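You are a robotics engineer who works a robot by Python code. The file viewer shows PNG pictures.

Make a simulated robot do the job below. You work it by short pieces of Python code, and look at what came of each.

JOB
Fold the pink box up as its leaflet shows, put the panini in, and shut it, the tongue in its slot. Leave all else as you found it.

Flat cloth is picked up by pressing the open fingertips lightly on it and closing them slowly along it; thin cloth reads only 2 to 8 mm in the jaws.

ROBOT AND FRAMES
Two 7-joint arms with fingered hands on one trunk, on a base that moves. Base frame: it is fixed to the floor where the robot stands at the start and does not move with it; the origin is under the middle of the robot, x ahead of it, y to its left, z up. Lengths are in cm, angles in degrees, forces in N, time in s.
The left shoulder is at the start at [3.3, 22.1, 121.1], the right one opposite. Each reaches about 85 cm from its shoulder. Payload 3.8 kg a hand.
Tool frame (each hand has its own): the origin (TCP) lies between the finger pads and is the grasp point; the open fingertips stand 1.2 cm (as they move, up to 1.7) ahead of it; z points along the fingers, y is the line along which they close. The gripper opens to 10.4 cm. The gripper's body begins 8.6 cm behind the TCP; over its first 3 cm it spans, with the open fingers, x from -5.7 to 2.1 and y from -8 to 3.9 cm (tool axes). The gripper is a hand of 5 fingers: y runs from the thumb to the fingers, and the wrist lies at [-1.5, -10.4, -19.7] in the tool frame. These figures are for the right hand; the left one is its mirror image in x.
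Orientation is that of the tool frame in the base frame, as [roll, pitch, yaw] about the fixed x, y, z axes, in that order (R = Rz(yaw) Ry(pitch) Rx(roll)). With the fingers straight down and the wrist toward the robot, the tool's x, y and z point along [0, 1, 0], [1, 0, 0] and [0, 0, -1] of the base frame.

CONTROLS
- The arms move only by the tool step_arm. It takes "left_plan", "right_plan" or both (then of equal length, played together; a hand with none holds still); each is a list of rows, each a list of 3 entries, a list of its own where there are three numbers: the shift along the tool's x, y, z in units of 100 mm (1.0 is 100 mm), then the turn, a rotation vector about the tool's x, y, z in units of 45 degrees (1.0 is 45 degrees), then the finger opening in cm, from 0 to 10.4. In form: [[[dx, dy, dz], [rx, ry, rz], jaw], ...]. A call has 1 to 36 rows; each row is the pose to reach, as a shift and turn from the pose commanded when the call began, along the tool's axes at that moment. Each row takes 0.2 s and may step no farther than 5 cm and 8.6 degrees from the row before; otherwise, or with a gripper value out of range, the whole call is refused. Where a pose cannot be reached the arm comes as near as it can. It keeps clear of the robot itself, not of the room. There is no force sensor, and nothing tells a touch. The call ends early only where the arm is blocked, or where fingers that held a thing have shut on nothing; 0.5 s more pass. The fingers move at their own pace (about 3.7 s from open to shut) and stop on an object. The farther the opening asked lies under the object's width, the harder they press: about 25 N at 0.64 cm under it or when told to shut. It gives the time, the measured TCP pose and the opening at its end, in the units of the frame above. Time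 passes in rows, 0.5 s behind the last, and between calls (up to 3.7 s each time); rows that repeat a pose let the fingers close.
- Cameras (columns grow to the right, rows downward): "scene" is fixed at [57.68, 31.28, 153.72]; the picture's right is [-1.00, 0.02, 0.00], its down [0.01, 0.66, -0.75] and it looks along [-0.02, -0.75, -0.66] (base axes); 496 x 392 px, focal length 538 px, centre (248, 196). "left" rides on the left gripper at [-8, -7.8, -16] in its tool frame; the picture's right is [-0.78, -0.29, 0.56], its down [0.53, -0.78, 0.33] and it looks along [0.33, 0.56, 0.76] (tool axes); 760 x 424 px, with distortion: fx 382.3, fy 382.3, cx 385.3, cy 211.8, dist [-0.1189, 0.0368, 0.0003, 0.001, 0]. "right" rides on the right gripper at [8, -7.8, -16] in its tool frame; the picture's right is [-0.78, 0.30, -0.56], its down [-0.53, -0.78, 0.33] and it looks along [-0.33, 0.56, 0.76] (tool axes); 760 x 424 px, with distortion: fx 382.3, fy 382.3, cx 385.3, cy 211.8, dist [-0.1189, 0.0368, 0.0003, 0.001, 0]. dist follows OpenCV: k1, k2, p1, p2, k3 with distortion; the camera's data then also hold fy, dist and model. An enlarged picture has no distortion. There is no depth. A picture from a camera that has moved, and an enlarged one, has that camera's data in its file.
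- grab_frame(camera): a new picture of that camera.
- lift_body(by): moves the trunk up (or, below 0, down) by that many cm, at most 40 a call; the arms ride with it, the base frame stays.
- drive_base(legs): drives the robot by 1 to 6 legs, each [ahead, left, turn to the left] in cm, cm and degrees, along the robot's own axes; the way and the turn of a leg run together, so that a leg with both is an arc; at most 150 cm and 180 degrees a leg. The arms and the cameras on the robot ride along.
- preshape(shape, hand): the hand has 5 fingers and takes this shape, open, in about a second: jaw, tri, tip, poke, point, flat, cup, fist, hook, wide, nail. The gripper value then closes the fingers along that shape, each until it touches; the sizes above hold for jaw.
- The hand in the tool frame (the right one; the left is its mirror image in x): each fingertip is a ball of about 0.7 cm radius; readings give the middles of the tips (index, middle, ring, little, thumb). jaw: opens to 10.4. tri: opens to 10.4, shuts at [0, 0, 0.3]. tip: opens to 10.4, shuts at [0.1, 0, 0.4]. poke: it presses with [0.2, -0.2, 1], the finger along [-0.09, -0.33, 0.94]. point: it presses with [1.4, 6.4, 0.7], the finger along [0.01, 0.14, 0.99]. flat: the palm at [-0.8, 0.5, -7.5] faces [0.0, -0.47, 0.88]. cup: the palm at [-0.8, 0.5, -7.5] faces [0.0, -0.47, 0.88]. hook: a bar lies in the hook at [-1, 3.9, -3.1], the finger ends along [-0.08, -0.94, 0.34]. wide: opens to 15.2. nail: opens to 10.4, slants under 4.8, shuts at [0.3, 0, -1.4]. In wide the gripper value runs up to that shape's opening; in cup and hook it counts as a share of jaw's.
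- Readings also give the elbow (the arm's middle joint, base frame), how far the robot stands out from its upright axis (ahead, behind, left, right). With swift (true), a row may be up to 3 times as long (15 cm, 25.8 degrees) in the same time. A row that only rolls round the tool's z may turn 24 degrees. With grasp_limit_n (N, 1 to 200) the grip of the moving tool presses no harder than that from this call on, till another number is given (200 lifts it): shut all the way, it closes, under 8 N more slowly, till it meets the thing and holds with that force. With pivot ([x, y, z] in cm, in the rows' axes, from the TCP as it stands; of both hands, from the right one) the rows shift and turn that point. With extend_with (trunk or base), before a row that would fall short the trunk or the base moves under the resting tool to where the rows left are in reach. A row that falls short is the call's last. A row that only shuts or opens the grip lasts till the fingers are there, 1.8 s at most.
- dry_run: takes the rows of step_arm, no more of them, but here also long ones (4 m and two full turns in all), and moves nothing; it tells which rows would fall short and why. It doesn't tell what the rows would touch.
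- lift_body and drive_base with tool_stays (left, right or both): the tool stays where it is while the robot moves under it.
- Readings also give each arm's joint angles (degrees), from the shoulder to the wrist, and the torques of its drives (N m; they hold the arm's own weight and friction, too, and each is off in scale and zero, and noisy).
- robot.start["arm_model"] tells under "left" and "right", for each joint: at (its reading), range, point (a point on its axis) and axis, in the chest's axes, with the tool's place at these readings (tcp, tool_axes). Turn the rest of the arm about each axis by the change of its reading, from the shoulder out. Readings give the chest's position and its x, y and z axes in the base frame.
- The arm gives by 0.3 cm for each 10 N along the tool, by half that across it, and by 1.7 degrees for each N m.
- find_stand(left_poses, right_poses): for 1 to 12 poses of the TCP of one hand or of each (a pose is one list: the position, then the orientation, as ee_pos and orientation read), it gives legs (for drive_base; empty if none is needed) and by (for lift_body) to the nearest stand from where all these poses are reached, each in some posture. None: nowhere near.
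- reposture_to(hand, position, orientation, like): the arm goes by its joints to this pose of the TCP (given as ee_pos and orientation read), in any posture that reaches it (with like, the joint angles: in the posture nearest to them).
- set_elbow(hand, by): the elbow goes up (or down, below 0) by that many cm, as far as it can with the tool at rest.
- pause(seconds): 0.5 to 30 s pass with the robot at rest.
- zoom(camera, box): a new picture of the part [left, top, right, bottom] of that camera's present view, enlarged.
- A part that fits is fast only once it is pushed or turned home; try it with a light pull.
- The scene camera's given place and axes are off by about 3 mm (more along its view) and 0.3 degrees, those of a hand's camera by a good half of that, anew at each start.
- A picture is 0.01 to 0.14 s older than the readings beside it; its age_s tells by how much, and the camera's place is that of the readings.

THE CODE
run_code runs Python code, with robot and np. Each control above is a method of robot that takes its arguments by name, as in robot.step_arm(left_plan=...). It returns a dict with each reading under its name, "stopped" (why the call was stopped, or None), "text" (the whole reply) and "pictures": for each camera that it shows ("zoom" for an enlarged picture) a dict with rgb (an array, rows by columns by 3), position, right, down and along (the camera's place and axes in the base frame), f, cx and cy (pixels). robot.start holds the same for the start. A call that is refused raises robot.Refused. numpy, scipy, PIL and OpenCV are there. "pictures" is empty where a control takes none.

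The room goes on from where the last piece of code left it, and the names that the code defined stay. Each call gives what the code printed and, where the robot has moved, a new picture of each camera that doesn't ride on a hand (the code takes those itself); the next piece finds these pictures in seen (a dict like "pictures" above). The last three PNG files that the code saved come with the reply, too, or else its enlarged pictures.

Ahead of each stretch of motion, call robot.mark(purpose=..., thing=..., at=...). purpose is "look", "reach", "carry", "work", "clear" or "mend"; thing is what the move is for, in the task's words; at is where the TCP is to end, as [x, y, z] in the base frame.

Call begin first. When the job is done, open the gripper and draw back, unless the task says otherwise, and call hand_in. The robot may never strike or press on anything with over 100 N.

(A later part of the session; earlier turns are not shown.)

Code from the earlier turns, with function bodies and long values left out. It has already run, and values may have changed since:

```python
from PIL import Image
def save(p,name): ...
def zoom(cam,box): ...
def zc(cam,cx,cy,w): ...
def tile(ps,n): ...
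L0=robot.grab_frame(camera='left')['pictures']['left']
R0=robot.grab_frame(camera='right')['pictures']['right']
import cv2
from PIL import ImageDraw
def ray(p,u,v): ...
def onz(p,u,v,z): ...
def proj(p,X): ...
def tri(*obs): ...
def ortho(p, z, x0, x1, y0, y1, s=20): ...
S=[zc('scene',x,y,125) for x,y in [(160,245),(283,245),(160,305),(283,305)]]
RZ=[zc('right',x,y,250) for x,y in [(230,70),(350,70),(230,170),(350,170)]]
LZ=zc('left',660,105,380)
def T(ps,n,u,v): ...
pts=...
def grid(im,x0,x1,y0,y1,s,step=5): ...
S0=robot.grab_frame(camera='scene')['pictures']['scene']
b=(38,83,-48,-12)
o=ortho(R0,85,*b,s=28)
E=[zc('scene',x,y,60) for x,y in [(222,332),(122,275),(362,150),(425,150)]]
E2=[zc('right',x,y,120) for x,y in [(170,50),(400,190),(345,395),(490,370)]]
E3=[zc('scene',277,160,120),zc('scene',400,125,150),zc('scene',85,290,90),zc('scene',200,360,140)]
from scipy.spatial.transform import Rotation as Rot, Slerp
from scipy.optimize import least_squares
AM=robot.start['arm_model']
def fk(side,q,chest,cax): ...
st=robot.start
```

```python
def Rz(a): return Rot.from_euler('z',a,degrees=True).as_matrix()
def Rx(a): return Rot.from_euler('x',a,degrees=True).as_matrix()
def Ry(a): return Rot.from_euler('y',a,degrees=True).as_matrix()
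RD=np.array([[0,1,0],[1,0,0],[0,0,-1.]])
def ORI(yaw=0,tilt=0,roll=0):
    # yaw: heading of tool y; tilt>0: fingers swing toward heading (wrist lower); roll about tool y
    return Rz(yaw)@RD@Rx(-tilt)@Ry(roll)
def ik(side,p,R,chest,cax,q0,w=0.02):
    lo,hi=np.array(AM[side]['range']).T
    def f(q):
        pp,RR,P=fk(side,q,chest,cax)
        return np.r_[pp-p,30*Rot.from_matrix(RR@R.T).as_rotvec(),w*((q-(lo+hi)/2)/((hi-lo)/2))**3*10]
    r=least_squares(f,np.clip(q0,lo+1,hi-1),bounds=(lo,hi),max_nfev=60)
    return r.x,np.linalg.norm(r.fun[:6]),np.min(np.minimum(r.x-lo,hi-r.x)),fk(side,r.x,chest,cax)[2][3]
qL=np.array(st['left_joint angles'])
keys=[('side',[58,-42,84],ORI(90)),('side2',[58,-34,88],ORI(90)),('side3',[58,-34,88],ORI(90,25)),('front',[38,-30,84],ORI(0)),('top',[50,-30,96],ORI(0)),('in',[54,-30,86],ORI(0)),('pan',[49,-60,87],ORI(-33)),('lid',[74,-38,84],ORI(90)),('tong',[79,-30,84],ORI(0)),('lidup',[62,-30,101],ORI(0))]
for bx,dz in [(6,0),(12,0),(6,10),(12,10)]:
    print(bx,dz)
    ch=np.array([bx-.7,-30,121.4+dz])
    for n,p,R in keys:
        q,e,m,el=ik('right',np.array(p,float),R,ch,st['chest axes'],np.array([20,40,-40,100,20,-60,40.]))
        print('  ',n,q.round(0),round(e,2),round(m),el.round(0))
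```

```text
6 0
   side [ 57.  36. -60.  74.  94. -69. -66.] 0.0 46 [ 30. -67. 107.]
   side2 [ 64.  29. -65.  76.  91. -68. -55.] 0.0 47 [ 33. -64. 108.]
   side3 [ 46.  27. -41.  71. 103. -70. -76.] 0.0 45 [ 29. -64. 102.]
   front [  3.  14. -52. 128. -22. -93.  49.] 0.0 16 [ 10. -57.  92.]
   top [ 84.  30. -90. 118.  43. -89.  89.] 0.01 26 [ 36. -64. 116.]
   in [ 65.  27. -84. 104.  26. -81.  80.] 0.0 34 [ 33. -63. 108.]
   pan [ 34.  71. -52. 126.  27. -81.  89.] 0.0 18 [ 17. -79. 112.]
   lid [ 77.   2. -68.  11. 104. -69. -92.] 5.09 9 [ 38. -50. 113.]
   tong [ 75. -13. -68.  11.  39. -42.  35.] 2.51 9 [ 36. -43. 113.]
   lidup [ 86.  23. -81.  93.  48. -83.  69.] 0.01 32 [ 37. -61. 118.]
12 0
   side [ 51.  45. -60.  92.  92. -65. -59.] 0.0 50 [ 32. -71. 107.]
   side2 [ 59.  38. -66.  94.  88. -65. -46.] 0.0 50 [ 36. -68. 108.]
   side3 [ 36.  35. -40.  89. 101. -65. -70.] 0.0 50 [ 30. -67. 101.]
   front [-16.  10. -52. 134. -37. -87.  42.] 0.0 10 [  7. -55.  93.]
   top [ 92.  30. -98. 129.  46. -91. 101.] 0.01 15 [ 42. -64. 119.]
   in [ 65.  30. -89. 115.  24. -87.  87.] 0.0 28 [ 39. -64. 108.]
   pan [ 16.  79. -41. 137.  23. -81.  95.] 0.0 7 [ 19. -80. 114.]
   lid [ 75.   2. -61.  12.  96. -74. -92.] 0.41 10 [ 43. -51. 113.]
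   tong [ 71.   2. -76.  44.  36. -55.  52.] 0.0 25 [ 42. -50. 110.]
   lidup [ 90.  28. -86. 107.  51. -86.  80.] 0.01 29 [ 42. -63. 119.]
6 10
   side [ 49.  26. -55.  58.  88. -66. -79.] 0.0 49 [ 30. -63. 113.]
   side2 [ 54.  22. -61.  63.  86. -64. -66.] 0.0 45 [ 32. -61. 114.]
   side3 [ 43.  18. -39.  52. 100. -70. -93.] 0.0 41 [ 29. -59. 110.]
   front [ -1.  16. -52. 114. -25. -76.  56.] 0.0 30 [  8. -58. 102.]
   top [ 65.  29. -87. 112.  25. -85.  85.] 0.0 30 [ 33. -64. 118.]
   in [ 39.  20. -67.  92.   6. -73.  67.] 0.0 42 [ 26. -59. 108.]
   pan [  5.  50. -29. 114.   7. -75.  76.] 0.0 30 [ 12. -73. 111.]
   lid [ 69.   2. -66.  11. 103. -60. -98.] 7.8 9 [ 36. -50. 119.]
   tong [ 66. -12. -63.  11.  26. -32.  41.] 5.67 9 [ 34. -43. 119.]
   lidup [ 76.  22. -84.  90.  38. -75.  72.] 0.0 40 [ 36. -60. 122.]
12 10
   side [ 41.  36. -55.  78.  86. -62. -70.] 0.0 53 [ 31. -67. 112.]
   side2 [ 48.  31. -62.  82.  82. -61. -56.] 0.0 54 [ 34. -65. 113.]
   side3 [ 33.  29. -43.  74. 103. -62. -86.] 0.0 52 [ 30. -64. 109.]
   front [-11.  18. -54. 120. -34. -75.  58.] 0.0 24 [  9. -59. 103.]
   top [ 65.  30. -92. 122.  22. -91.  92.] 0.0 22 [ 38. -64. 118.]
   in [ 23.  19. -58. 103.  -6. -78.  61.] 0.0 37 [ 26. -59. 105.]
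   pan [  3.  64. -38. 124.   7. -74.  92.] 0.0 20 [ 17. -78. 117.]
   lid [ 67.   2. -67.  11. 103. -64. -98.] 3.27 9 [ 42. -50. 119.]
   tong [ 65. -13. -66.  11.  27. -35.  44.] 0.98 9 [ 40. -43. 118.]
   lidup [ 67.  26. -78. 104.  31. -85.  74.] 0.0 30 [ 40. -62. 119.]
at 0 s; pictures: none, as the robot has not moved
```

```python
robot.mark(purpose='reach',thing='pink box',at=[59.6,-30.2,97.1])
r=robot.drive_base(legs=[[10,-30.5,0]]); print(r['text'])
r=robot.preshape(shape='nail',hand='right')
r=robot.preshape(shape='nail',hand='left'); print(r['text']); ST=r
def grab(c): return robot.grab_frame(camera=c)['pictures'][c]
L1=grab('left');R1=grab('right'); Image.fromarray(tile([L1,R1],1)).save('a.png')
```

```text
t: 2.8
left_ee_pos: [59.48, -30.01, 97.21]
left_orientation: [-179.9, 0.0, 90.0]
left_gripper_width: 10.36
left_shape: jaw
left_fingertips: [[-0.66, 5.76, 0.3], [1.11, 5.93, 0.39], [2.82, 5.96, -0.05], [4.35, 5.67, -1.9], [-0.03, -5.92, 0.2]]
left_joint angles: [44.1, 9.5, -44.5, 107.1, 8.8, -102.2, 46.5]
left_joint torques: [12.64, -2.08, 3.9, 4.97, -0.27, 0.64, -0.04]
left_elbow: [33.47, -4.94, 99.79]
right_ee_pos: [42.19, -69.19, 100.0]
right_orientation: [-180.0, 0.0, 89.8]
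right_gripper_width: 10.36
right_shape: jaw
right_fingertips: [[0.55, 5.8, 0.31], [-1.09, 6.02, 0.42], [-2.71, 5.91, 0.03], [-4.35, 5.8, -1.89], [-0.03, -5.83, 0.24]]
right_joint angles: [20.7, 144.2, -47.2, 140.8, 79.8, -6.5, 44.0]
right_joint torques: [2.7, 8.34, 4.55, -3.4, -0.19, 0.49, 0.02]
right_elbow: [8.62, -70.91, 143.15]
trunk travel left (down, up): [-28.5, 17.1]
robot x, y, heading: [9.8, -29.97, -0.0]
stands out: [57.3, 36.6, 34.0, 47.6]
chest position: [9.14, -29.73, 121.42]
chest axes: [[0.9969, -0.0027, -0.0786], [0.0027, 1.0, -0.0006], [0.0786, 0.0004, 0.9969]]
t: 4.7
left_ee_pos: [59.55, -30.08, 97.16]
left_orientation: [-179.9, 0.0, 90.0]
left_gripper_width: 9.78
left_shape: nail
left_fingertips: [[-0.02, 5.81, 0.21], [0.99, -0.3, -4.27], [2.47, -0.71, -5.13], [3.57, -0.88, -5.55], [-0.03, -5.92, 0.2]]
left_joint angles: [44.1, 9.5, -44.5, 107.2, 8.7, -102.2, 46.6]
left_joint torques: [12.83, -2.15, 4.02, 5.06, -0.21, 0.62, -0.12]
left_elbow: [33.47, -4.94, 99.79]
right_ee_pos: [42.17, -69.32, 100.03]
right_orientation: [-180.0, 0.0, 89.8]
right_gripper_width: 9.76
right_shape: nail
right_fingertips: [[-0.01, 5.89, 0.21], [-0.95, -0.3, -4.8], [-2.45, -0.69, -5.6], [-3.74, -0.99, -6.04], [0.02, -5.96, 0.21]]
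right_joint angles: [20.7, 144.2, -47.2, 140.9, 79.8, -6.5, 44.0]
right_joint torques: [2.74, 7.99, 4.55, -3.38, -0.11, 0.57, -0.02]
right_elbow: [8.62, -70.91, 143.15]
trunk travel left (down, up): [-28.5, 17.1]
robot x, y, heading: [9.79, -29.96, -0.0]
stands out: [56.4, 36.6, 34.1, 47.7]
chest position: [9.08, -29.96, 121.29]
chest axes: [[0.9969, -0.0027, -0.0788], [0.0027, 1.0, 0.0001], [0.0788, -0.0003, 0.9969]]
at 5 s; pictures: scene, a.png
```

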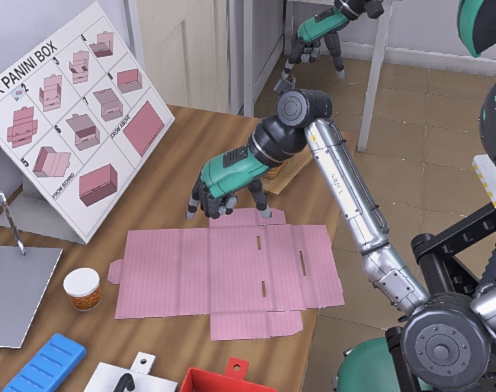

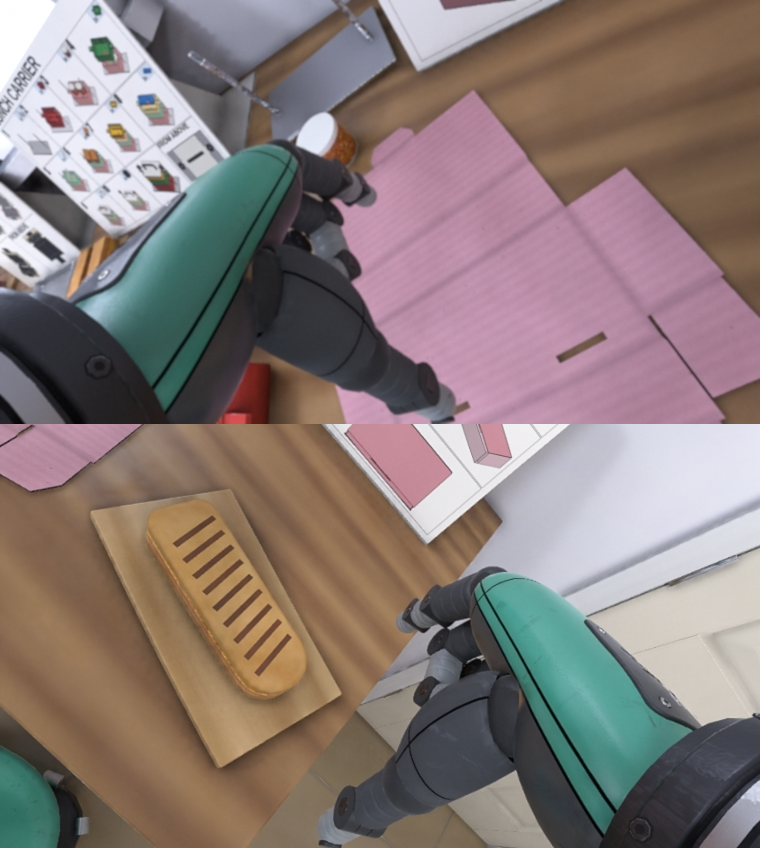

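```python
PZ=zc('right',220,190,500); 
Image.fromarray(tile([PZ,zc('left',580,250,360)],1)).save('a.png')
LZ2=zc('left',580,250,360)
HS=zc('scene',232,180,110); Image.fromarray(cv2.resize(HS['rgb'],None,fx=2,fy=2,interpolation=cv2.INTER_CUBIC)).save('b.png')
b=(36,62,-74,-44)
ims=[]
for z in (88.2,88.8):
    ims+= [np.array(grid(ortho(E3[0],z,*b,s=20),*b,20)),np.array(grid(ortho(PZ,z,*b,s=20),*b,20))]
Image.fromarray(tile(ims,2)).save('c.png')
```

```text
at 8 s; pictures: a.png, b.png, c.png
```

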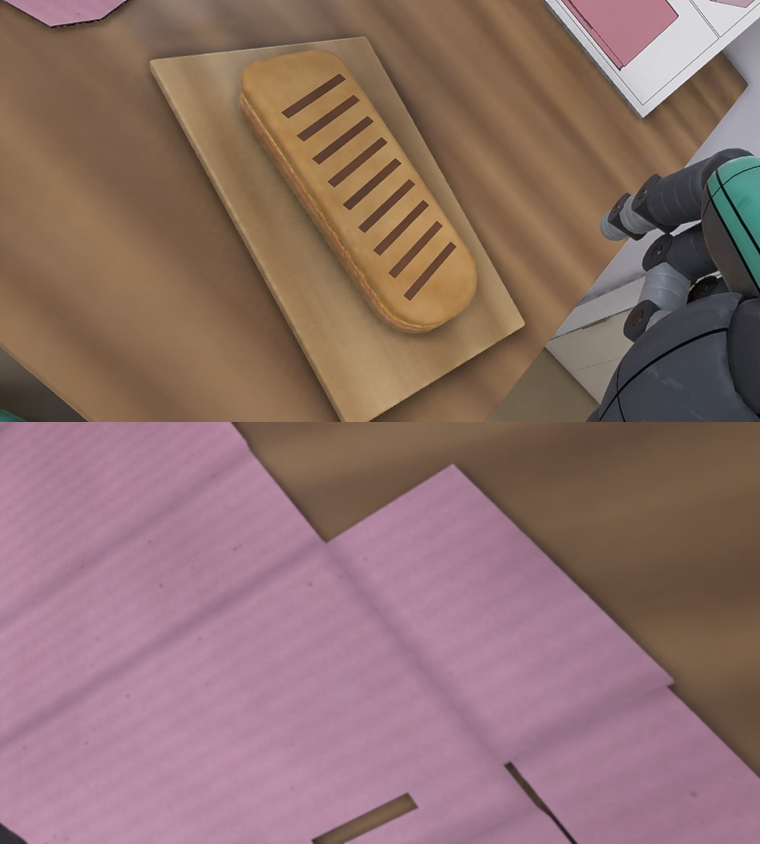

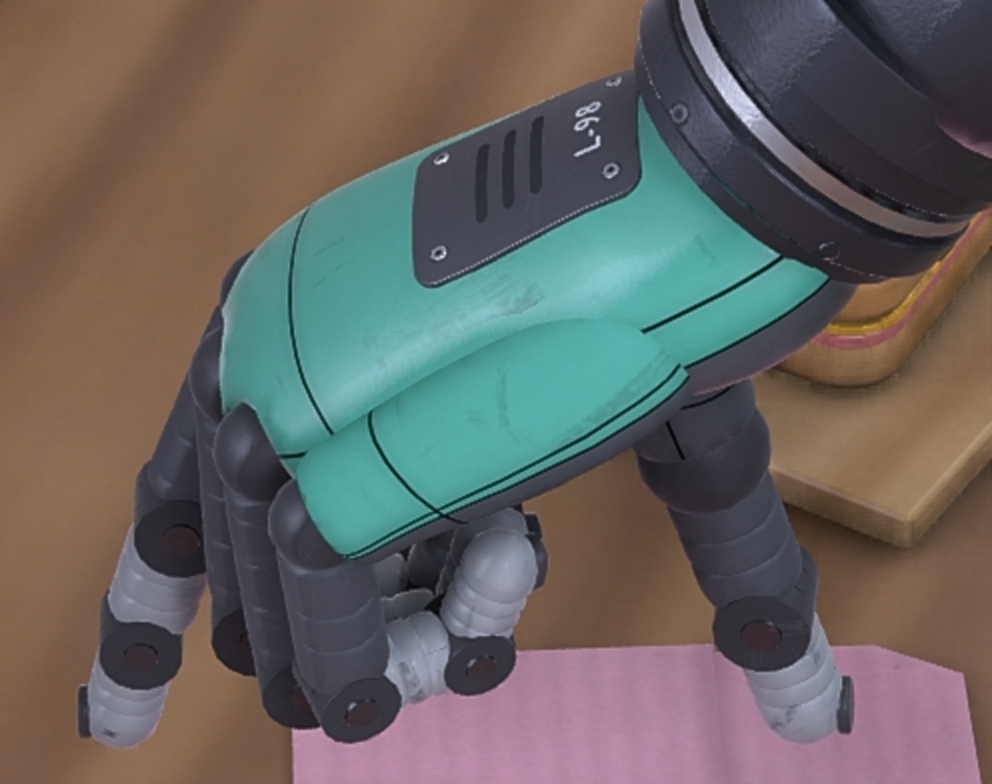

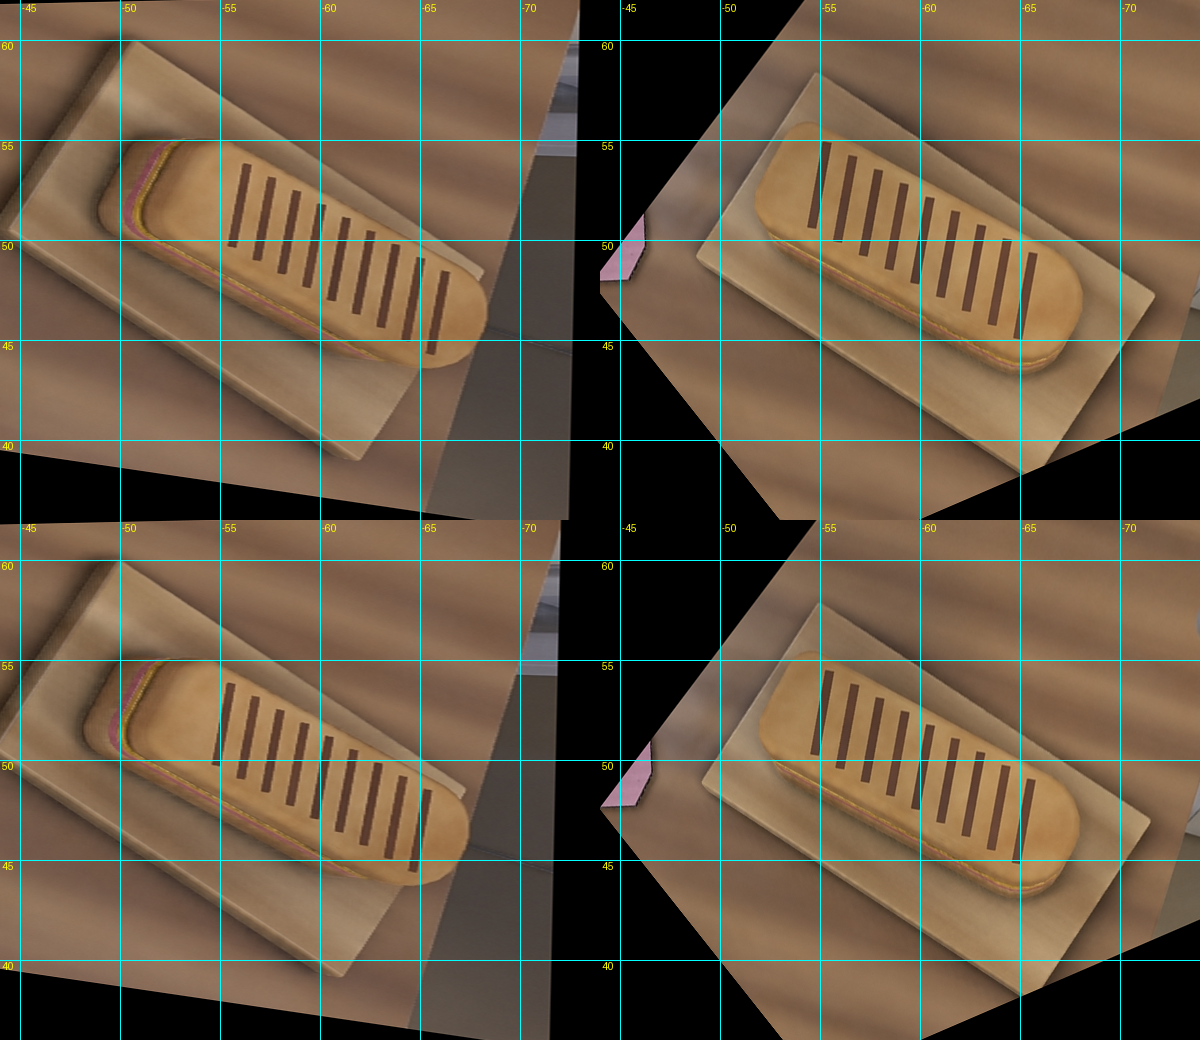

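```python
for p in S+E+E3+[S0,HS]: p['cam']='scene'
for p in RZ+E2+[R0,R1,PZ]: p['cam']='right'
for p in [LZ,LZ2,L0,L1]: p['cam']='left'
pts['sideR_back'].append((LZ2,453.5,464-422)); pts['sideR_base'].append((LZ2,326,543-422)); pts['sideR_front'].append((LZ2,674,683-422))
pts['slitR']=[(LZ2,508,763-422),T(RZ,2,1203,547),T(S,2,646,118)]
pts['redtab1']=[T(E3,2,917,677),(LZ,254,317)]
pts['redtab2']=[T(E3,2,853,661),(LZ,238,257)]
pts['g1']=[T(E3,2,169,181),(PZ,343,76)]; pts['g2']=[T(E3,2,254,189),(PZ,284,115)]
pts['g3']=[T(E3,2,264,66),(PZ,454,244)]; pts['g4']=[T(E3,2,344,73),(PZ,406,298)]
known=[((HS,121,716),np.array([59.55+5.81,-30.08-.02,97.16-.21])),((HS,807,706),np.array([59.55-5.92,-30.08-.03,97.16-.2]))]
cams=['scene','left','right']
def corr(p,c):
    M=np.array([p['right'],p['down'],p['along']]).T
    M2=M@Rot.from_rotvec(np.radians(c[3:])).as_matrix()
    q=dict(p); q['position']=p['position']+M@c[:3]; q['right'],q['down'],q['along']=M2.T; return q
def BA(pts,known):
    names=list(pts); X0=np.array([tri(*pts[k])[0] for k in names])
    sig=np.array([[.3,.3,.5,.3,.3,.3],[.17,.17,.25,.17,.17,.17],[.17,.17,.25,.17,.17,.17]])
    def f(x):
        C=x[:18].reshape(3,6); X=x[18:].reshape(-1,3); r=[(C/sig).ravel()]
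        for obs,Xk in [(o,X[i]) for i,k in enumerate(names) for o in pts[k]]+known:
            p,u,v=obs; o,d=ray(corr(p,C[cams.index(p['cam'])]),u,v); e=Xk-o; r.append((e-d*(e@d))/.06)
        return np.concatenate(r)
    r=least_squares(f,np.r_[np.zeros(18),X0.ravel()]); print('rms',np.sqrt(np.mean(r.fun[18:]**2)))
    return r.x[:18].reshape(3,6),dict(zip(names,r.x[18:].reshape(-1,3)))
CAL,PX=BA(pts,known); print(CAL)
for k,v in PX.items(): print(k,v)
```

```text
rms 7.591717383138807
[[-1.67 -0.91 20.76  6.33 -3.54  3.12]
 [ 1.45 -9.52 -4.34  4.61  1.5  -1.85]
 [ 8.93 -2.26  5.1   0.28  4.65  1.1 ]]
innerR [ 50.49 -49.53  89.44]
innerL [ 49.87 -32.34  90.05]
sideR_back [ 69.09 -53.91  91.59]
sideR_base [ 68.82 -49.1   91.68]
lidR [ 80.6  -48.53  92.91]
sideL_back [ 66.57 -24.56  94.6 ]
sideL_base [ 66.99 -29.11  94.31]
sideL_front [ 60.02 -26.83  90.77]
sideR_front [ 60.94 -54.08  90.94]
earR_tip [ 56.76 -49.83  90.33]
slitL [ 60.16 -31.36  90.86]
slitR [ 60.74 -49.39  90.93]
redtab1 [ 61.81 -18.15  98.25]
redtab2 [ 63.74 -18.72  98.73]
g1 [ 60.89 -65.36  93.93]
g2 [ 57.31 -64.52  93.62]
g3 [ 56.13 -74.46  93.94]
g4 [ 52.48 -73.63  93.63]
at 8 s; pictures: none, as the robot has not moved
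```

```python
for k,o in pts.items(): print(k,tri(*o)[0],np.array(tri(*o)[1]))
for (p,u,v),X in known: print(proj(p,X),u,v)
print({k:v for k,v in LZ2.items() if k!='rgb'})
print({k:v for k,v in HS.items() if k!='rgb'})
```

```text
innerR [ 42.   -39.68  84.91] [0.2 0.2]
innerL [ 41.32 -21.5   84.89] [0.13 0.13]
sideR_back [ 63.46 -44.34  84.92] [0.23 0.19 0.1 ]
sideR_base [ 63.29 -39.41  84.97] [0.22 0.21 0.09]
lidR [ 77.96 -38.84  85.09] [0.18 0.18]
sideL_back [ 62.29 -15.24  84.96] [0.11 0.11]
sideL_base [ 62.47 -19.99  85.15] [0.15 0.15]
sideL_front [ 53.41 -15.67  84.92] [0.13 0.07 0.1 ]
sideR_front [ 54.5  -44.62  84.99] [0.21 0.19 0.13]
earR_tip [ 49.27 -40.15  84.99] [0.19 0.19]
slitL [ 53.59 -20.41  84.99] [0.17 0.07 0.11]
slitR [ 54.29 -39.88  84.92] [0.11 0.17 0.17]
redtab1 [56.71 -8.48 89.79] [0. 0.]
redtab2 [59.18 -9.18 90.  ] [0.1 0.1]
g1 [ 54.02 -55.46  89.05] [0.26 0.26]
g2 [ 49.91 -54.68  89.02] [0.2 0.2]
g3 [ 48.72 -65.45  88.94] [0.25 0.25]
g4 [ 44.59 -64.67  88.9 ] [0.19 0.19]
[[ 58.5  347.06]] 121 716
[[399.03 341.64]] 807 706
{'position': array([ 51.67, -38.17, 113.15]), 'right': array([-0.3 , -0.78, -0.56]), 'down': array([-0.78,  0.54, -0.33]), 'along': array([ 0.56,  0.33, -0.76]), 'f': 730.9, 'cx': -27.4, 'cy': 130.5, 'age_s': 0.029, 'cam': 'left'}
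{'position': array([ 57.68,  31.28, 153.72]), 'right': array([-1.  ,  0.02,  0.  ]), 'down': array([ 0.01,  0.66, -0.75]), 'along': array([-0.02, -0.75, -0.66]), 'f': 2424.0, 'cx': 320.1, 'cy': 268.1, 'age_s': 0.031, 'cam': 'scene'}
at 8 s; pictures: none, as the robot has not moved
```

```python
known=[((HS,121/2,712/2),known[0][1]),((HS,807/2,703/2),known[1][1])]
for kn in (known,[]):
    CAL,PX=BA(pts,kn); print(CAL)
    for k,v in PX.items(): print(k,v)
```

```text
rms 0.284875235521813
[[-0.    0.03 -0.23  0.25 -0.07 -0.02]
 [ 0.05 -0.12  0.11  0.03  0.01  0.05]
 [ 0.01  0.07 -0.1  -0.05  0.01  0.08]]
innerR [ 41.97 -39.82  85.11]
innerL [ 41.28 -21.64  85.09]
sideR_back [ 63.5  -44.47  85.06]
sideR_base [ 63.33 -39.55  85.12]
lidR [ 78.09 -39.06  85.16]
sideL_back [ 62.34 -15.35  85.11]
sideL_base [ 62.53 -20.11  85.29]
sideL_front [ 53.43 -15.76  85.04]
sideR_front [ 54.54 -44.74  85.14]
earR_tip [ 49.27 -40.33  85.14]
slitL [ 53.61 -20.5   85.1 ]
slitR [ 54.34 -40.    85.07]
redtab1 [56.75 -8.59 89.96]
redtab2 [59.23 -9.31 90.13]
g1 [ 53.98 -55.61  89.35]
g2 [ 49.87 -54.83  89.34]
g3 [ 48.67 -65.53  89.32]
g4 [ 44.55 -64.73  89.33]
rms 0.2549130189428202
[[-0.01  0.02 -0.38  0.22 -0.06 -0.01]
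 [ 0.03 -0.08  0.13  0.02 -0.    0.05]
 [-0.03  0.07 -0.14 -0.04 -0.    0.08]]
innerR [ 41.94 -39.76  85.1 ]
innerL [ 41.26 -21.57  85.07]
sideR_back [ 63.5  -44.41  85.05]
sideR_base [ 63.33 -39.49  85.1 ]
lidR [ 78.1  -39.01  85.15]
sideL_back [ 62.34 -15.29  85.07]
sideL_base [ 62.53 -20.05  85.26]
sideL_front [ 53.42 -15.69  85.03]
sideR_front [ 54.53 -44.68  85.13]
earR_tip [ 49.25 -40.27  85.12]
slitL [ 53.6  -20.43  85.08]
slitR [ 54.33 -39.95  85.05]
redtab1 [56.75 -8.53 89.92]
redtab2 [59.23 -9.25 90.09]
g1 [ 53.97 -55.55  89.34]
g2 [ 49.84 -54.77  89.34]
g3 [ 48.65 -65.48  89.32]
g4 [ 44.52 -64.68  89.33]
at 8 s; pictures: none, as the robot has not moved
```

```python
CAL,PX=BA(pts,known)
def cal(p,c): 
    q=corr(p,CAL[cams.index(c)]); q['cam']=c; return q
def G(c): return cal(grab(c),c)
def Z(c,x,y,w): return cal(zc(c,x,y,w),c)
def ZW(c,X,w):
    u,v=proj(G(c),X)[0]; return Z(c,u,v,w)
BO=np.array([52.67,-30.30,85.1]); BA_=2.2
def B(u,v,w): return BO+Rz(BA_)@np.array([u,v,w],float)
def iB(X): return (np.array(X)-BO)@Rz(BA_)
def OB(yaw=0,tilt=0,roll=0): return ORI(yaw+BA_,tilt,roll)
def meas(s,r=None):
    r=r or ST
    return np.array(r[s+'_ee_pos']),Rot.from_euler('xyz',r[s+'_orientation'],degrees=True).as_matrix()
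CMD={}
def sync(s,jaw=None):
    p,R=meas(s); CMD[s]=(p,R,CMD[s][2] if jaw is None else jaw)
sync('left',10.4); sync('right',10.4)
def tips(s,r=None):
    r=r or ST; p,R=meas(s,r); return p+np.array(r[s+'_fingertips'])@R.T
def seg(a,b,n,ease=False):
    sl=Slerp([0,1],Rot.from_matrix([a[1],b[1]])); out=[]
    for i in range(1,n+1):
        t=i/n
        if ease: t=.5*t+.5*(3*t*t-2*t**3)
        out.append((a[0]+(b[0]-a[0])*t,sl(min(t,1)).as_matrix(),a[2]+(b[2]-a[2])*t))
    return out
def path(s,*wps):
    a=CMD[s]; out=[]
    for w in wps:
        b=(np.array(w[0],float),a[1] if w[1] is None else w[1],a[2] if w[2] is None else w[2])
        out+=seg(a,b,w[3],len(w)>4); a=b
    return out
def smooth(s,ps,k=1):
    for _ in range(k):
        al=[CMD[s]]+ps; out=[]
        for i in range(1,len(al)-1):
            out.append((.25*al[i-1][0]+.5*al[i][0]+.25*al[i+1][0],Rot.from_matrix([al[i-1][1],al[i][1],al[i+1][1]]).mean([.25,.5,.25]).as_matrix(),al[i][2]))
        ps=out+[al[-1]]
    return ps
def rows(s,ps):
    p0,R0_,_=CMD[s]
    return [[(R0_.T@(p-p0)/10).tolist(),(np.degrees(Rot.from_matrix(R0_.T@R).as_rotvec())/45).tolist(),float(np.clip(j,0,15.2))] for p,R,j in ps]
def status():
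    print('t',ST['t'],'stopped',ST['stopped'],'chest',ST['chest position'])
    for s in ('left','right'):
        p,R=meas(s); e=np.degrees(Rot.from_matrix(R@CMD[s][1].T).as_rotvec())
        print(s,'tcp',iB(p),'err',p-CMD[s][0],e,'jaw',ST[s+'_gripper_width'],'idx',iB(tips(s)[0]),'th',iB(tips(s)[4]))
        print('   tips',ST[s+'_fingertips']); print('   q',ST[s+'_joint angles'],'tau',ST[s+'_joint torques'],'elbow',ST[s+'_elbow'])
def go(left=None,right=None,dry=False,**kw):
    global ST
    pl={k:list(v) for k,v in (('left',left),('right',right)) if v}
    n=max(len(v) for v in pl.values())
    for v in pl.values(): v+=[v[-1]]*(n-len(v))
    a={k+'_plan':rows(k,v) for k,v in pl.items()}
    if dry:
        print(robot.dry_run(**a)['text']); return
    ST=robot.step_arm(**a,**kw)
    for k,v in pl.items(): CMD[k]=v[-1]
    if ST['stopped']: print(ST['text'])
    status()
pl=path('left',(B(6,10.5,3),OB(-90),4.5,14,1))
go(left=pl,dry=True)
```

```text
rms 0.284875235521813
every row is in reach
left fingertips at the last pose, as now bent (base frame): [[58.4, -25.3, 87.9], [59.1, -19.1, 92.8], [60.7, -18.7, 93.6], [61.8, -18.5, 94.2], [58.0, -13.5, 87.9]]
at 10 s; pictures: scene
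```

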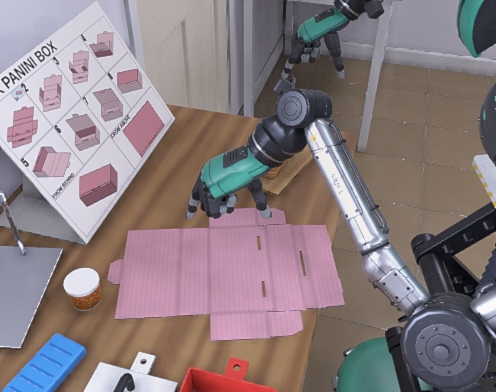

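```python
def mark(p,t,at): robot.mark(purpose=p,thing=t,at=[round(float(a),2) for a in at])
mark('reach','pink box',pl[-1][0]); go(left=pl)
def eul(R): return Rot.from_matrix(R).as_euler('xyz',degrees=True).tolist()
p=B(5.5,-13,9)
q,e,m,el=ik('right',p,OB(90),np.array(ST['chest position']),ST['chest axes'],np.array([51,45,-60,92,92,-65,-59.])); print(q,e,m,el)
mark('reach','right side wall of the pink box',B(5.5,-13,2))
try:
    ST=robot.reposture_to(hand='right',position=p.tolist(),orientation=eul(OB(90)),like=q.tolist()); CMD['right']=(p,OB(90),10.4); status()
except robot.Refused as ex: print(ex)
```

```text
t 13.1 stopped None chest [9.09, -29.96, 121.29]
left tcp [ 5.99 10.58  3.07] err [-0.01  0.08  0.07] [-0.09 -0.2  -0.4 ] jaw 4.18 idx [5.8  7.89 4.5 ] th [ 5.84 13.34  4.57]
   tips [[-0.17, 2.69, -1.43], [0.9, -0.41, -4.82], [2.49, -0.68, -5.61], [3.69, -0.8, -6.26], [-0.16, -2.76, -1.51]]
   q [42.4, 32.5, -37.5, 90.1, 77.2, -81.7, -54.8] tau [13.26, 2.59, 5.55, 4.74, 0.71, 0.57, -0.05] elbow [30.66, 6.1, 102.18]
right tcp [-11.96 -38.59  14.9 ] err [ 0.03  0.   -0.03] [0. 0. 0.] jaw 9.76 idx [ -6.08 -38.85  14.69] th [-17.91 -38.32  14.69]
   tips [[-0.01, 5.89, 0.21], [-0.95, -0.3, -4.8], [-2.45, -0.69, -5.6], [-3.74, -0.99, -6.04], [0.02, -5.96, 0.21]]
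   q [20.8, 144.0, -47.2, 140.8, 79.5, -6.6, 44.1] tau [2.35, 8.28, 4.64, -3.47, -0.09, 0.58, -0.03] elbow [8.34, -70.66, 143.19]
[ 67.16  46.61 -64.35  89.91 102.06 -73.38 -57.3 ] 0.00034509433747861504 41.62478444259446 [ 33.07 -71.51 112.03]
t 16.6 stopped None chest [9.1, -29.94, 121.28]
left tcp [ 6.02 10.57  3.06] err [0.02 0.07 0.06] [ 0.1 -0.1 -0.1] jaw 4.5 idx [5.98 7.58 4.44] th [ 5.93 13.56  4.52]
   tips [[-0.03, 2.98, -1.39], [0.86, -0.39, -4.72], [2.53, -0.73, -5.5], [3.6, -0.83, -6.23], [-0.09, -3.0, -1.45]]
   q [42.5, 32.5, -37.5, 90.0, 77.1, -81.7, -54.5] tau [13.29, 1.81, 5.29, 5.08, 0.82, 0.53, -0.04] elbow [30.66, 6.1, 102.18]
right tcp [  5.62 -13.05   9.  ] err [ 0.13 -0.04  0.  ] [-0.2   0.09 -0.1 ] jaw 9.76 idx [ 5.64 -7.16  8.77] th [  5.59 -19.01   8.81]
   tips [[-0.01, 5.89, 0.21], [-0.95, -0.3, -4.8], [-2.45, -0.69, -5.6], [-3.74, -0.99, -6.04], [0.02, -5.96, 0.21]]
   q [65.1, 45.8, -61.5, 89.8, 100.3, -74.8, -57.0] tau [13.58, 1.93, 8.1, 2.38, 0.5, 0.38, -0.05] elbow [32.81, -71.19, 111.21]
at 17 s; pictures: scene
```

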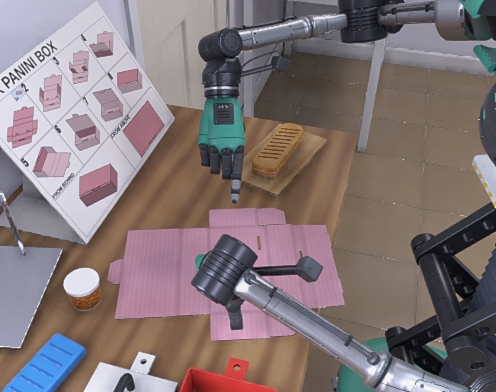

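```python
def look():
    global PL,PR,PS
    PL,PR,PS=G('left'),G('right'),G('scene'); Image.fromarray(tile([PL,PR],1)).save('a.png')
look()
tl=tips('left')
ZZ=[ZW('left',tl[0],130),ZW('left',tl[4],130),ZW('right',(tl[0]+tl[4])/2+[0,0,2],260),ZW('left',(tl[0]+tl[4])/2,330)]
Image.fromarray(tile(ZZ,2)).save('b.png')
```

```text
at 20 s; pictures: a.png, b.png
```

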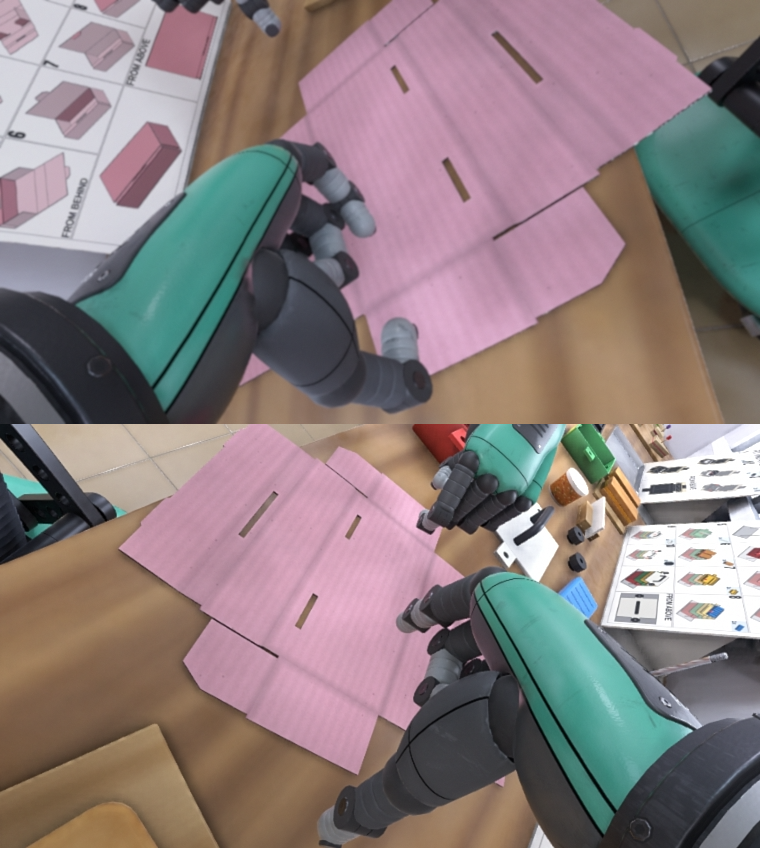

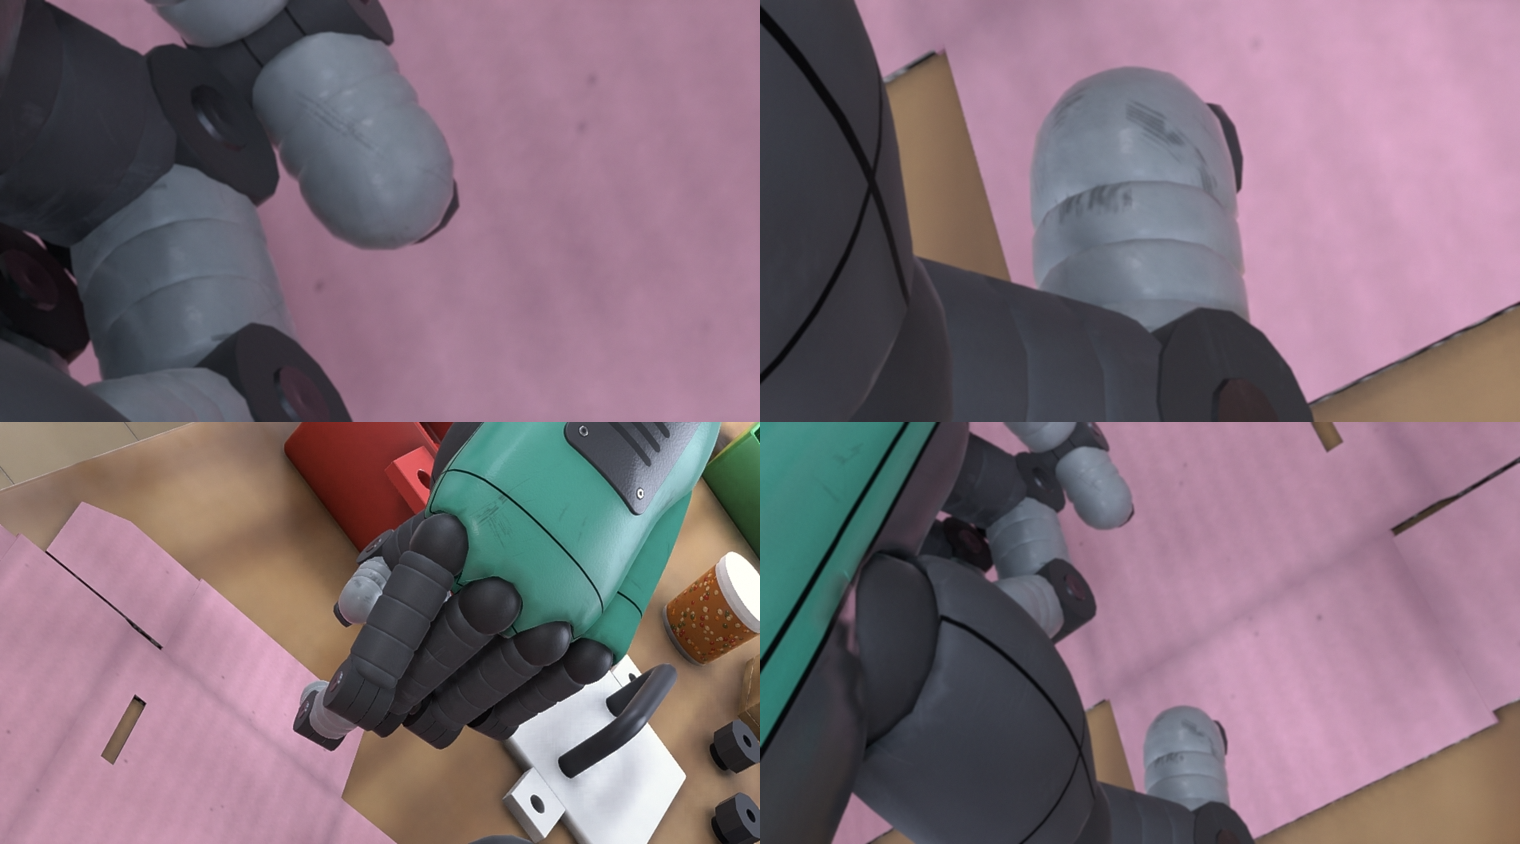

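```python
def orthoB(p,w,u0,u1,v0,v1,s=30):
    q=dict(p); q['position']=iB(p['position'])
    for k in ('right','down','along'): q[k]=p[k]@Rz(BA_)
    return ortho(q,w,u0,u1,v0,v1,s)
ZR=Z('right',280,180,640); ZL=Z('left',500,180,640)
b=(-12,12,-16,16)
grid(orthoB(ZR,0,*b,s=40),*b,40,2).save('a.png'); grid(orthoB(ZL,0,*b,s=40),*b,40,2).save('b.png')
b=(8,30,-16,16)
o=np.zeros_like(orthoB(S[0],0,*b,s=40))
for p in S:
    t=orthoB(cal(p,'scene'),0,*b,s=40); m=cv2.erode((t.sum(2)>0).astype(np.uint8),np.ones((9,9)))>0; o[m]=t[m]
grid(o,*b,40,2).save('c.png')
```

```text
at 22 s; pictures: a.png, b.png, c.png
```

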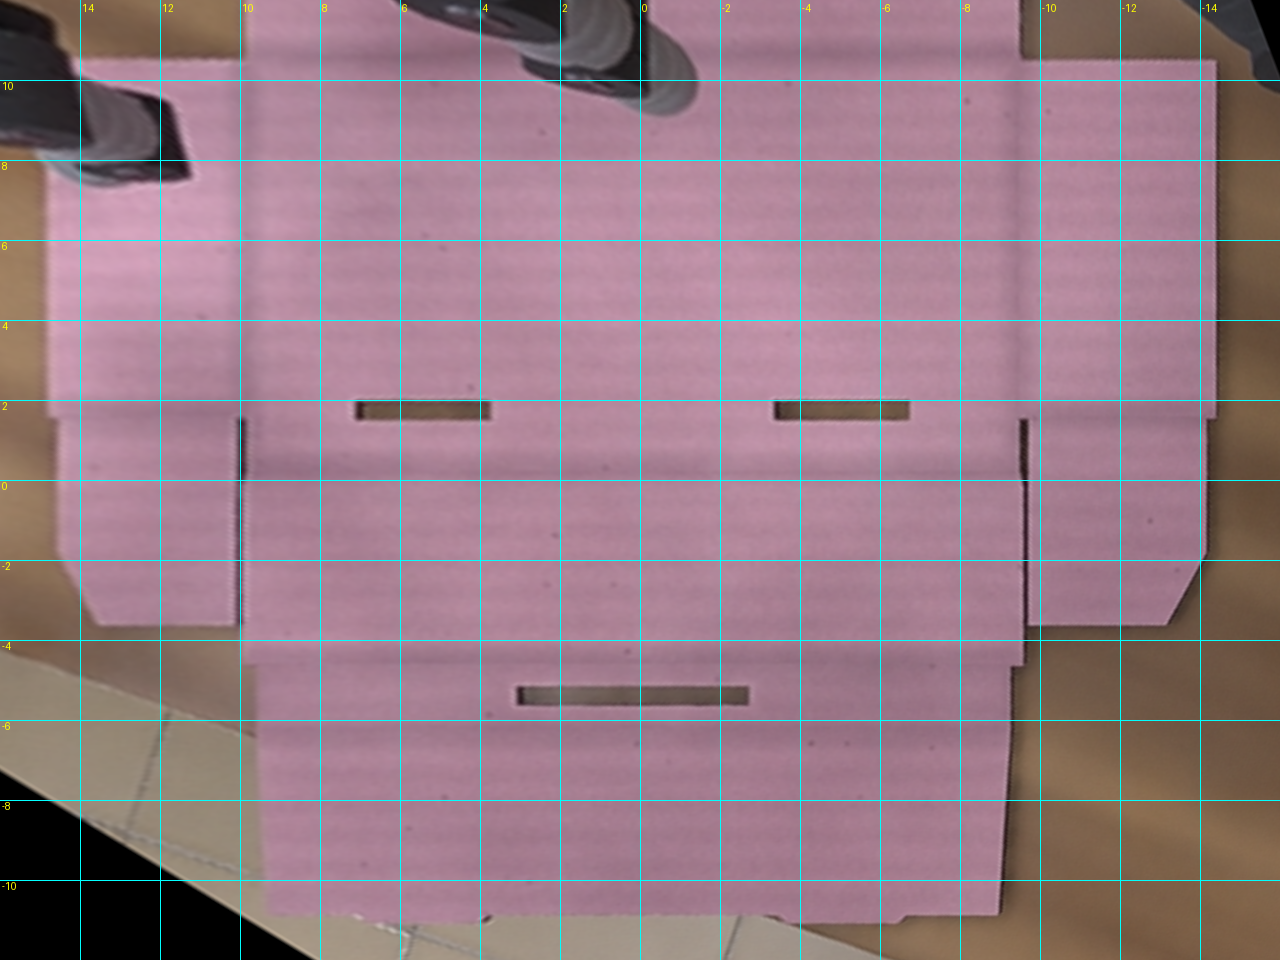

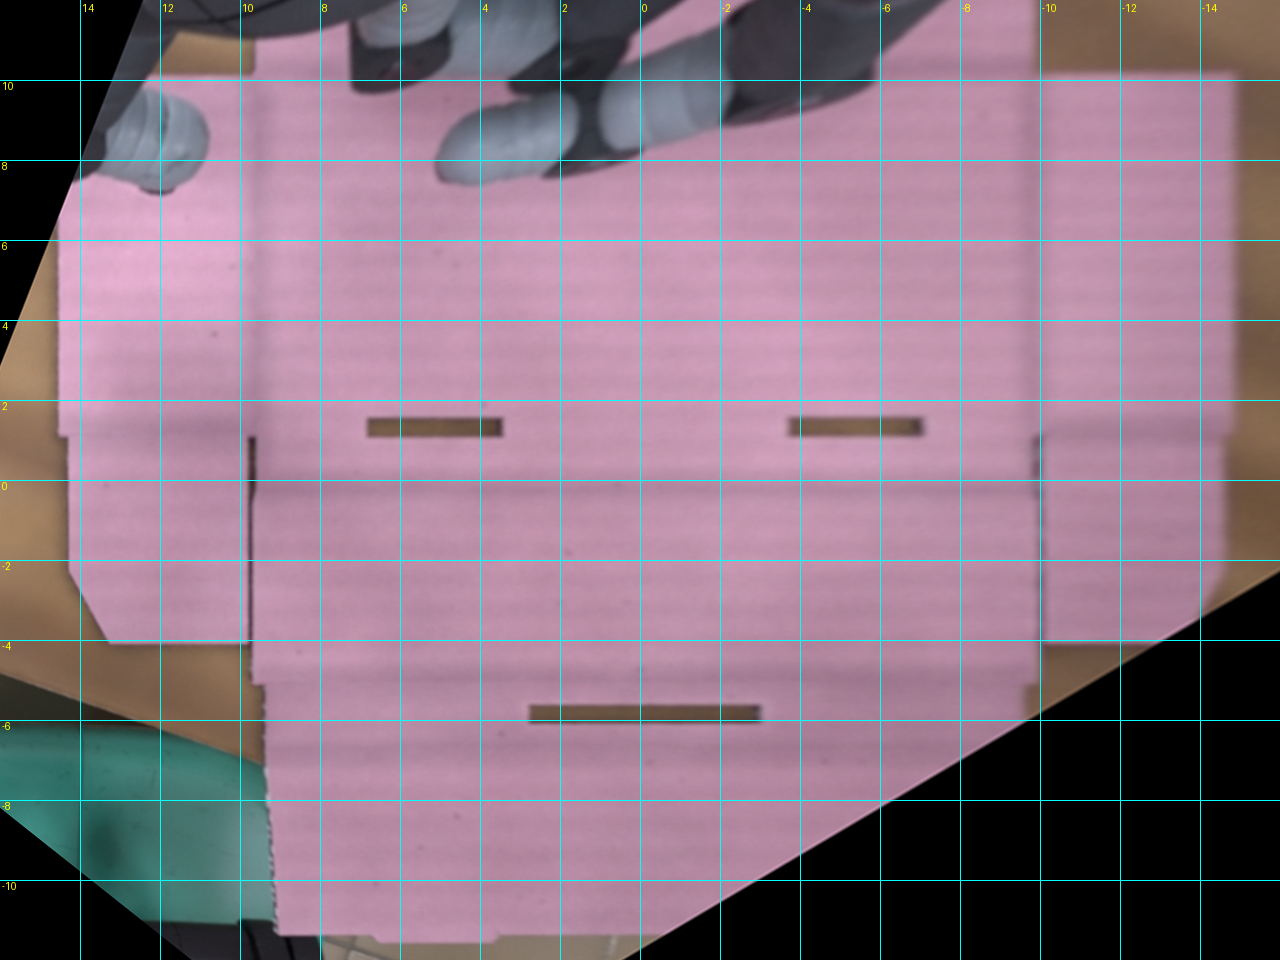

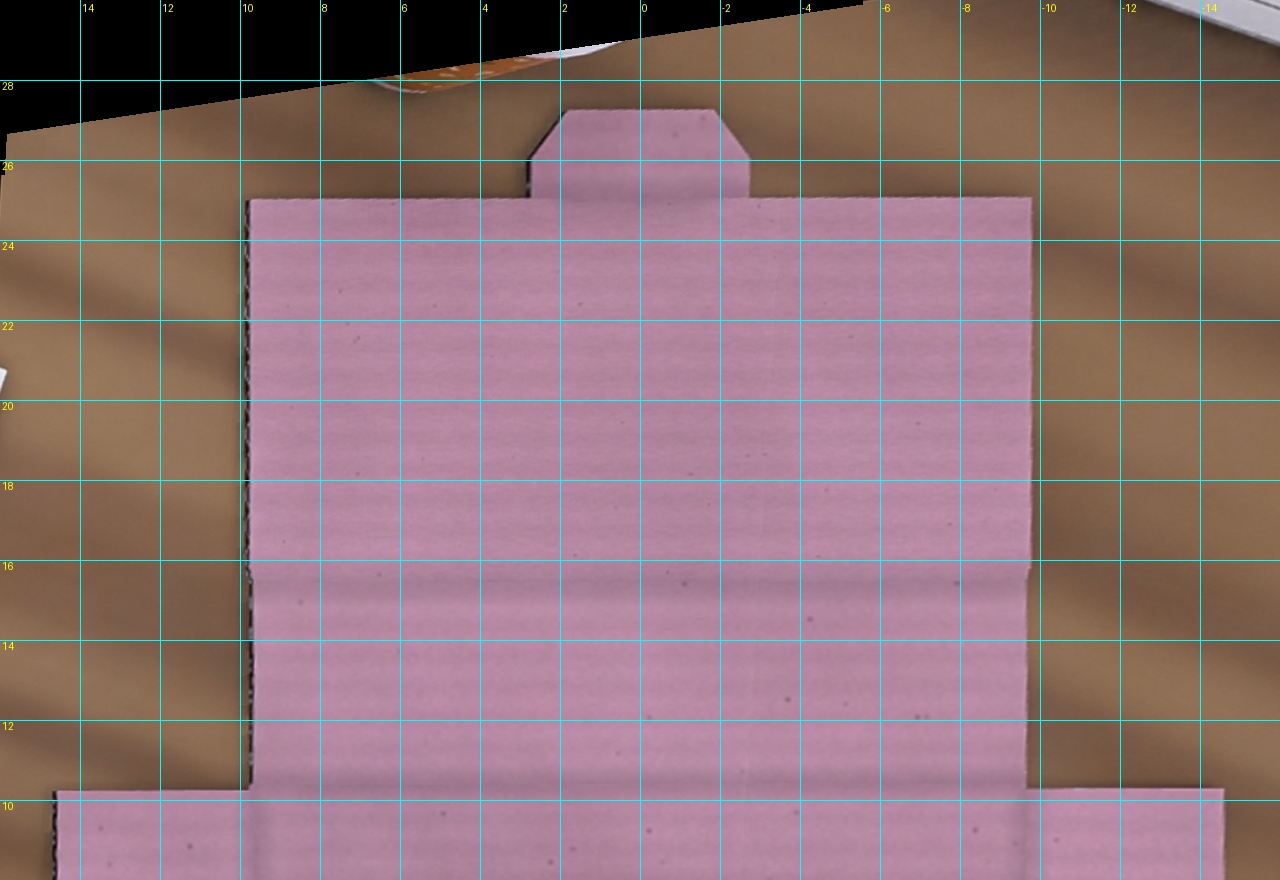

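```python
def uncal(p):
    c=CAL[cams.index(p['cam'])]; M2=np.array([p['right'],p['down'],p['along']]).T
    M=M2@Rot.from_rotvec(np.radians(c[3:])).as_matrix().T
    q=dict(p); q['position']=p['position']-M@c[:3]; q['right'],q['down'],q['along']=M.T; return q
def fromO(p,px,py): return (uncal(p),*proj(p,B(12-py/40,16-px/40,0))[0])
for k,a,b_ in [('sideR_back',(1216,60),(1238,73)),('sideR_base',(1019,60),(1035,73)),('sideR_front',(1216,418),(1236,434)),('earR_tip',(1029,625),None),('sideL_front',(49,417),(59,436)),('sideL_base',(247,59),(255,76)),('innerR',(999,914),None),('innerL',(268,914),(278,934))]:
    pts[k].append(fromO(ZR,*a))
    if b_: pts[k].append(fromO(ZL,*b_))
pts['s1']=[fromO(ZR,356,420),fromO(ZL,367,436)];pts['s2']=[fromO(ZR,909,420),fromO(ZL,924,436)];pts['s3']=[fromO(ZR,517,705),fromO(ZL,529,723)];pts['s4']=[fromO(ZR,749,705),fromO(ZL,762,723)]
known+=[((uncal(ZZ[0]),378,172),tl[0]),((uncal(ZZ[1]),1130-760,163),tl[4])]
print(proj(ZZ[0],tl[0]),proj(ZZ[1],tl[4]))
CAL2,PX=BA(pts,known); print(CAL2)
for k,v in PX.items(): print(k,iB(v))
```

```text
[[381.65 209.74]] [[378.83 206.14]]
rms 0.5169381625247639
[[ 0.02  0.05 -0.5   0.23 -0.07 -0.1 ]
 [ 0.02  0.18  0.24  0.17  0.05 -0.24]
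 [-0.14 -0.13 -0.17 -0.11  0.03  0.03]]
innerR [-11.06  -8.92   0.09]
innerL [-11.07   9.25   0.1 ]
sideR_back [ 10.22 -14.36   0.09]
sideR_base [10.25 -9.46  0.08]
lidR [25.05 -9.52  0.11]
sideL_back [10.18 14.72 -0.02]
sideL_base [10.24  9.86  0.02]
sideL_front [ 1.26 14.69  0.04]
sideR_front [  1.3  -14.32   0.14]
earR_tip [-3.81 -9.69  0.13]
slitL [1.26 9.95 0.07]
slitR [ 1.25 -9.57  0.06]
redtab1 [ 4.83 21.68  4.8 ]
redtab2 [ 7.29 20.88  4.97]
g1 [  0.33 -25.15   4.35]
g2 [ -3.75 -24.22   4.36]
g3 [ -5.34 -34.82   4.36]
g4 [ -9.43 -33.87   4.39]
s1 [1.26 7.06 0.09]
s2 [ 1.27 -6.72  0.11]
s3 [-5.83  3.03  0.11]
s4 [-5.83 -2.75  0.11]
at 22 s; pictures: none, as the robot has not moved
```

```python
CAL=CAL2; BO=B(-0.03,0.18,0.08); print(BO)
look()
def toolpt(s,p,u,v,x):
    P,R=meas(s); o,d=ray(p,u,v); o=R.T@(o-P); d=R.T@d; return o+d*(x-o[0])/d[0]
for n,(u,v) in dict(thIP=(421,384),iDIP=(337,209),iPIP=(320,161),mDIP=(348,265)).items():
    print(n,[toolpt('left',PL,u,v,x) for x in (-1.6,-1.2,-.8,-.4,0)])
Image.fromarray(tile([Z('left',390,360,220),Z('left',335,200,220)],1)).save('a.png')
```

```text
[ 52.63 -30.12  85.18]
thIP [array([-1.6 , -5.55, -3.92]), array([-1.2 , -5.42, -3.16]), array([-0.8 , -5.28, -2.39]), array([-0.4 , -5.14, -1.62]), array([ 0.  , -5.  , -0.85])]
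iDIP [array([-1.6 ,  1.04, -5.88]), array([-1.2 ,  1.6 , -5.24]), array([-0.8 ,  2.17, -4.59]), array([-0.4 ,  2.73, -3.95]), array([ 0.  ,  3.29, -3.31])]
iPIP [array([-1.6 ,  3.49, -6.14]), array([-1.2 ,  4.21, -5.51]), array([-0.8 ,  4.93, -4.89]), array([-0.4 ,  5.65, -4.26]), array([ 0.  ,  6.37, -3.64])]
mDIP [array([-1.6 , -1.54, -6.19]), array([-1.2 , -1.14, -5.57]), array([-0.8 , -0.74, -4.94]), array([-0.4 , -0.35, -4.32]), array([ 0.  ,  0.05, -3.7 ])]
at 25 s; pictures: a.png
```

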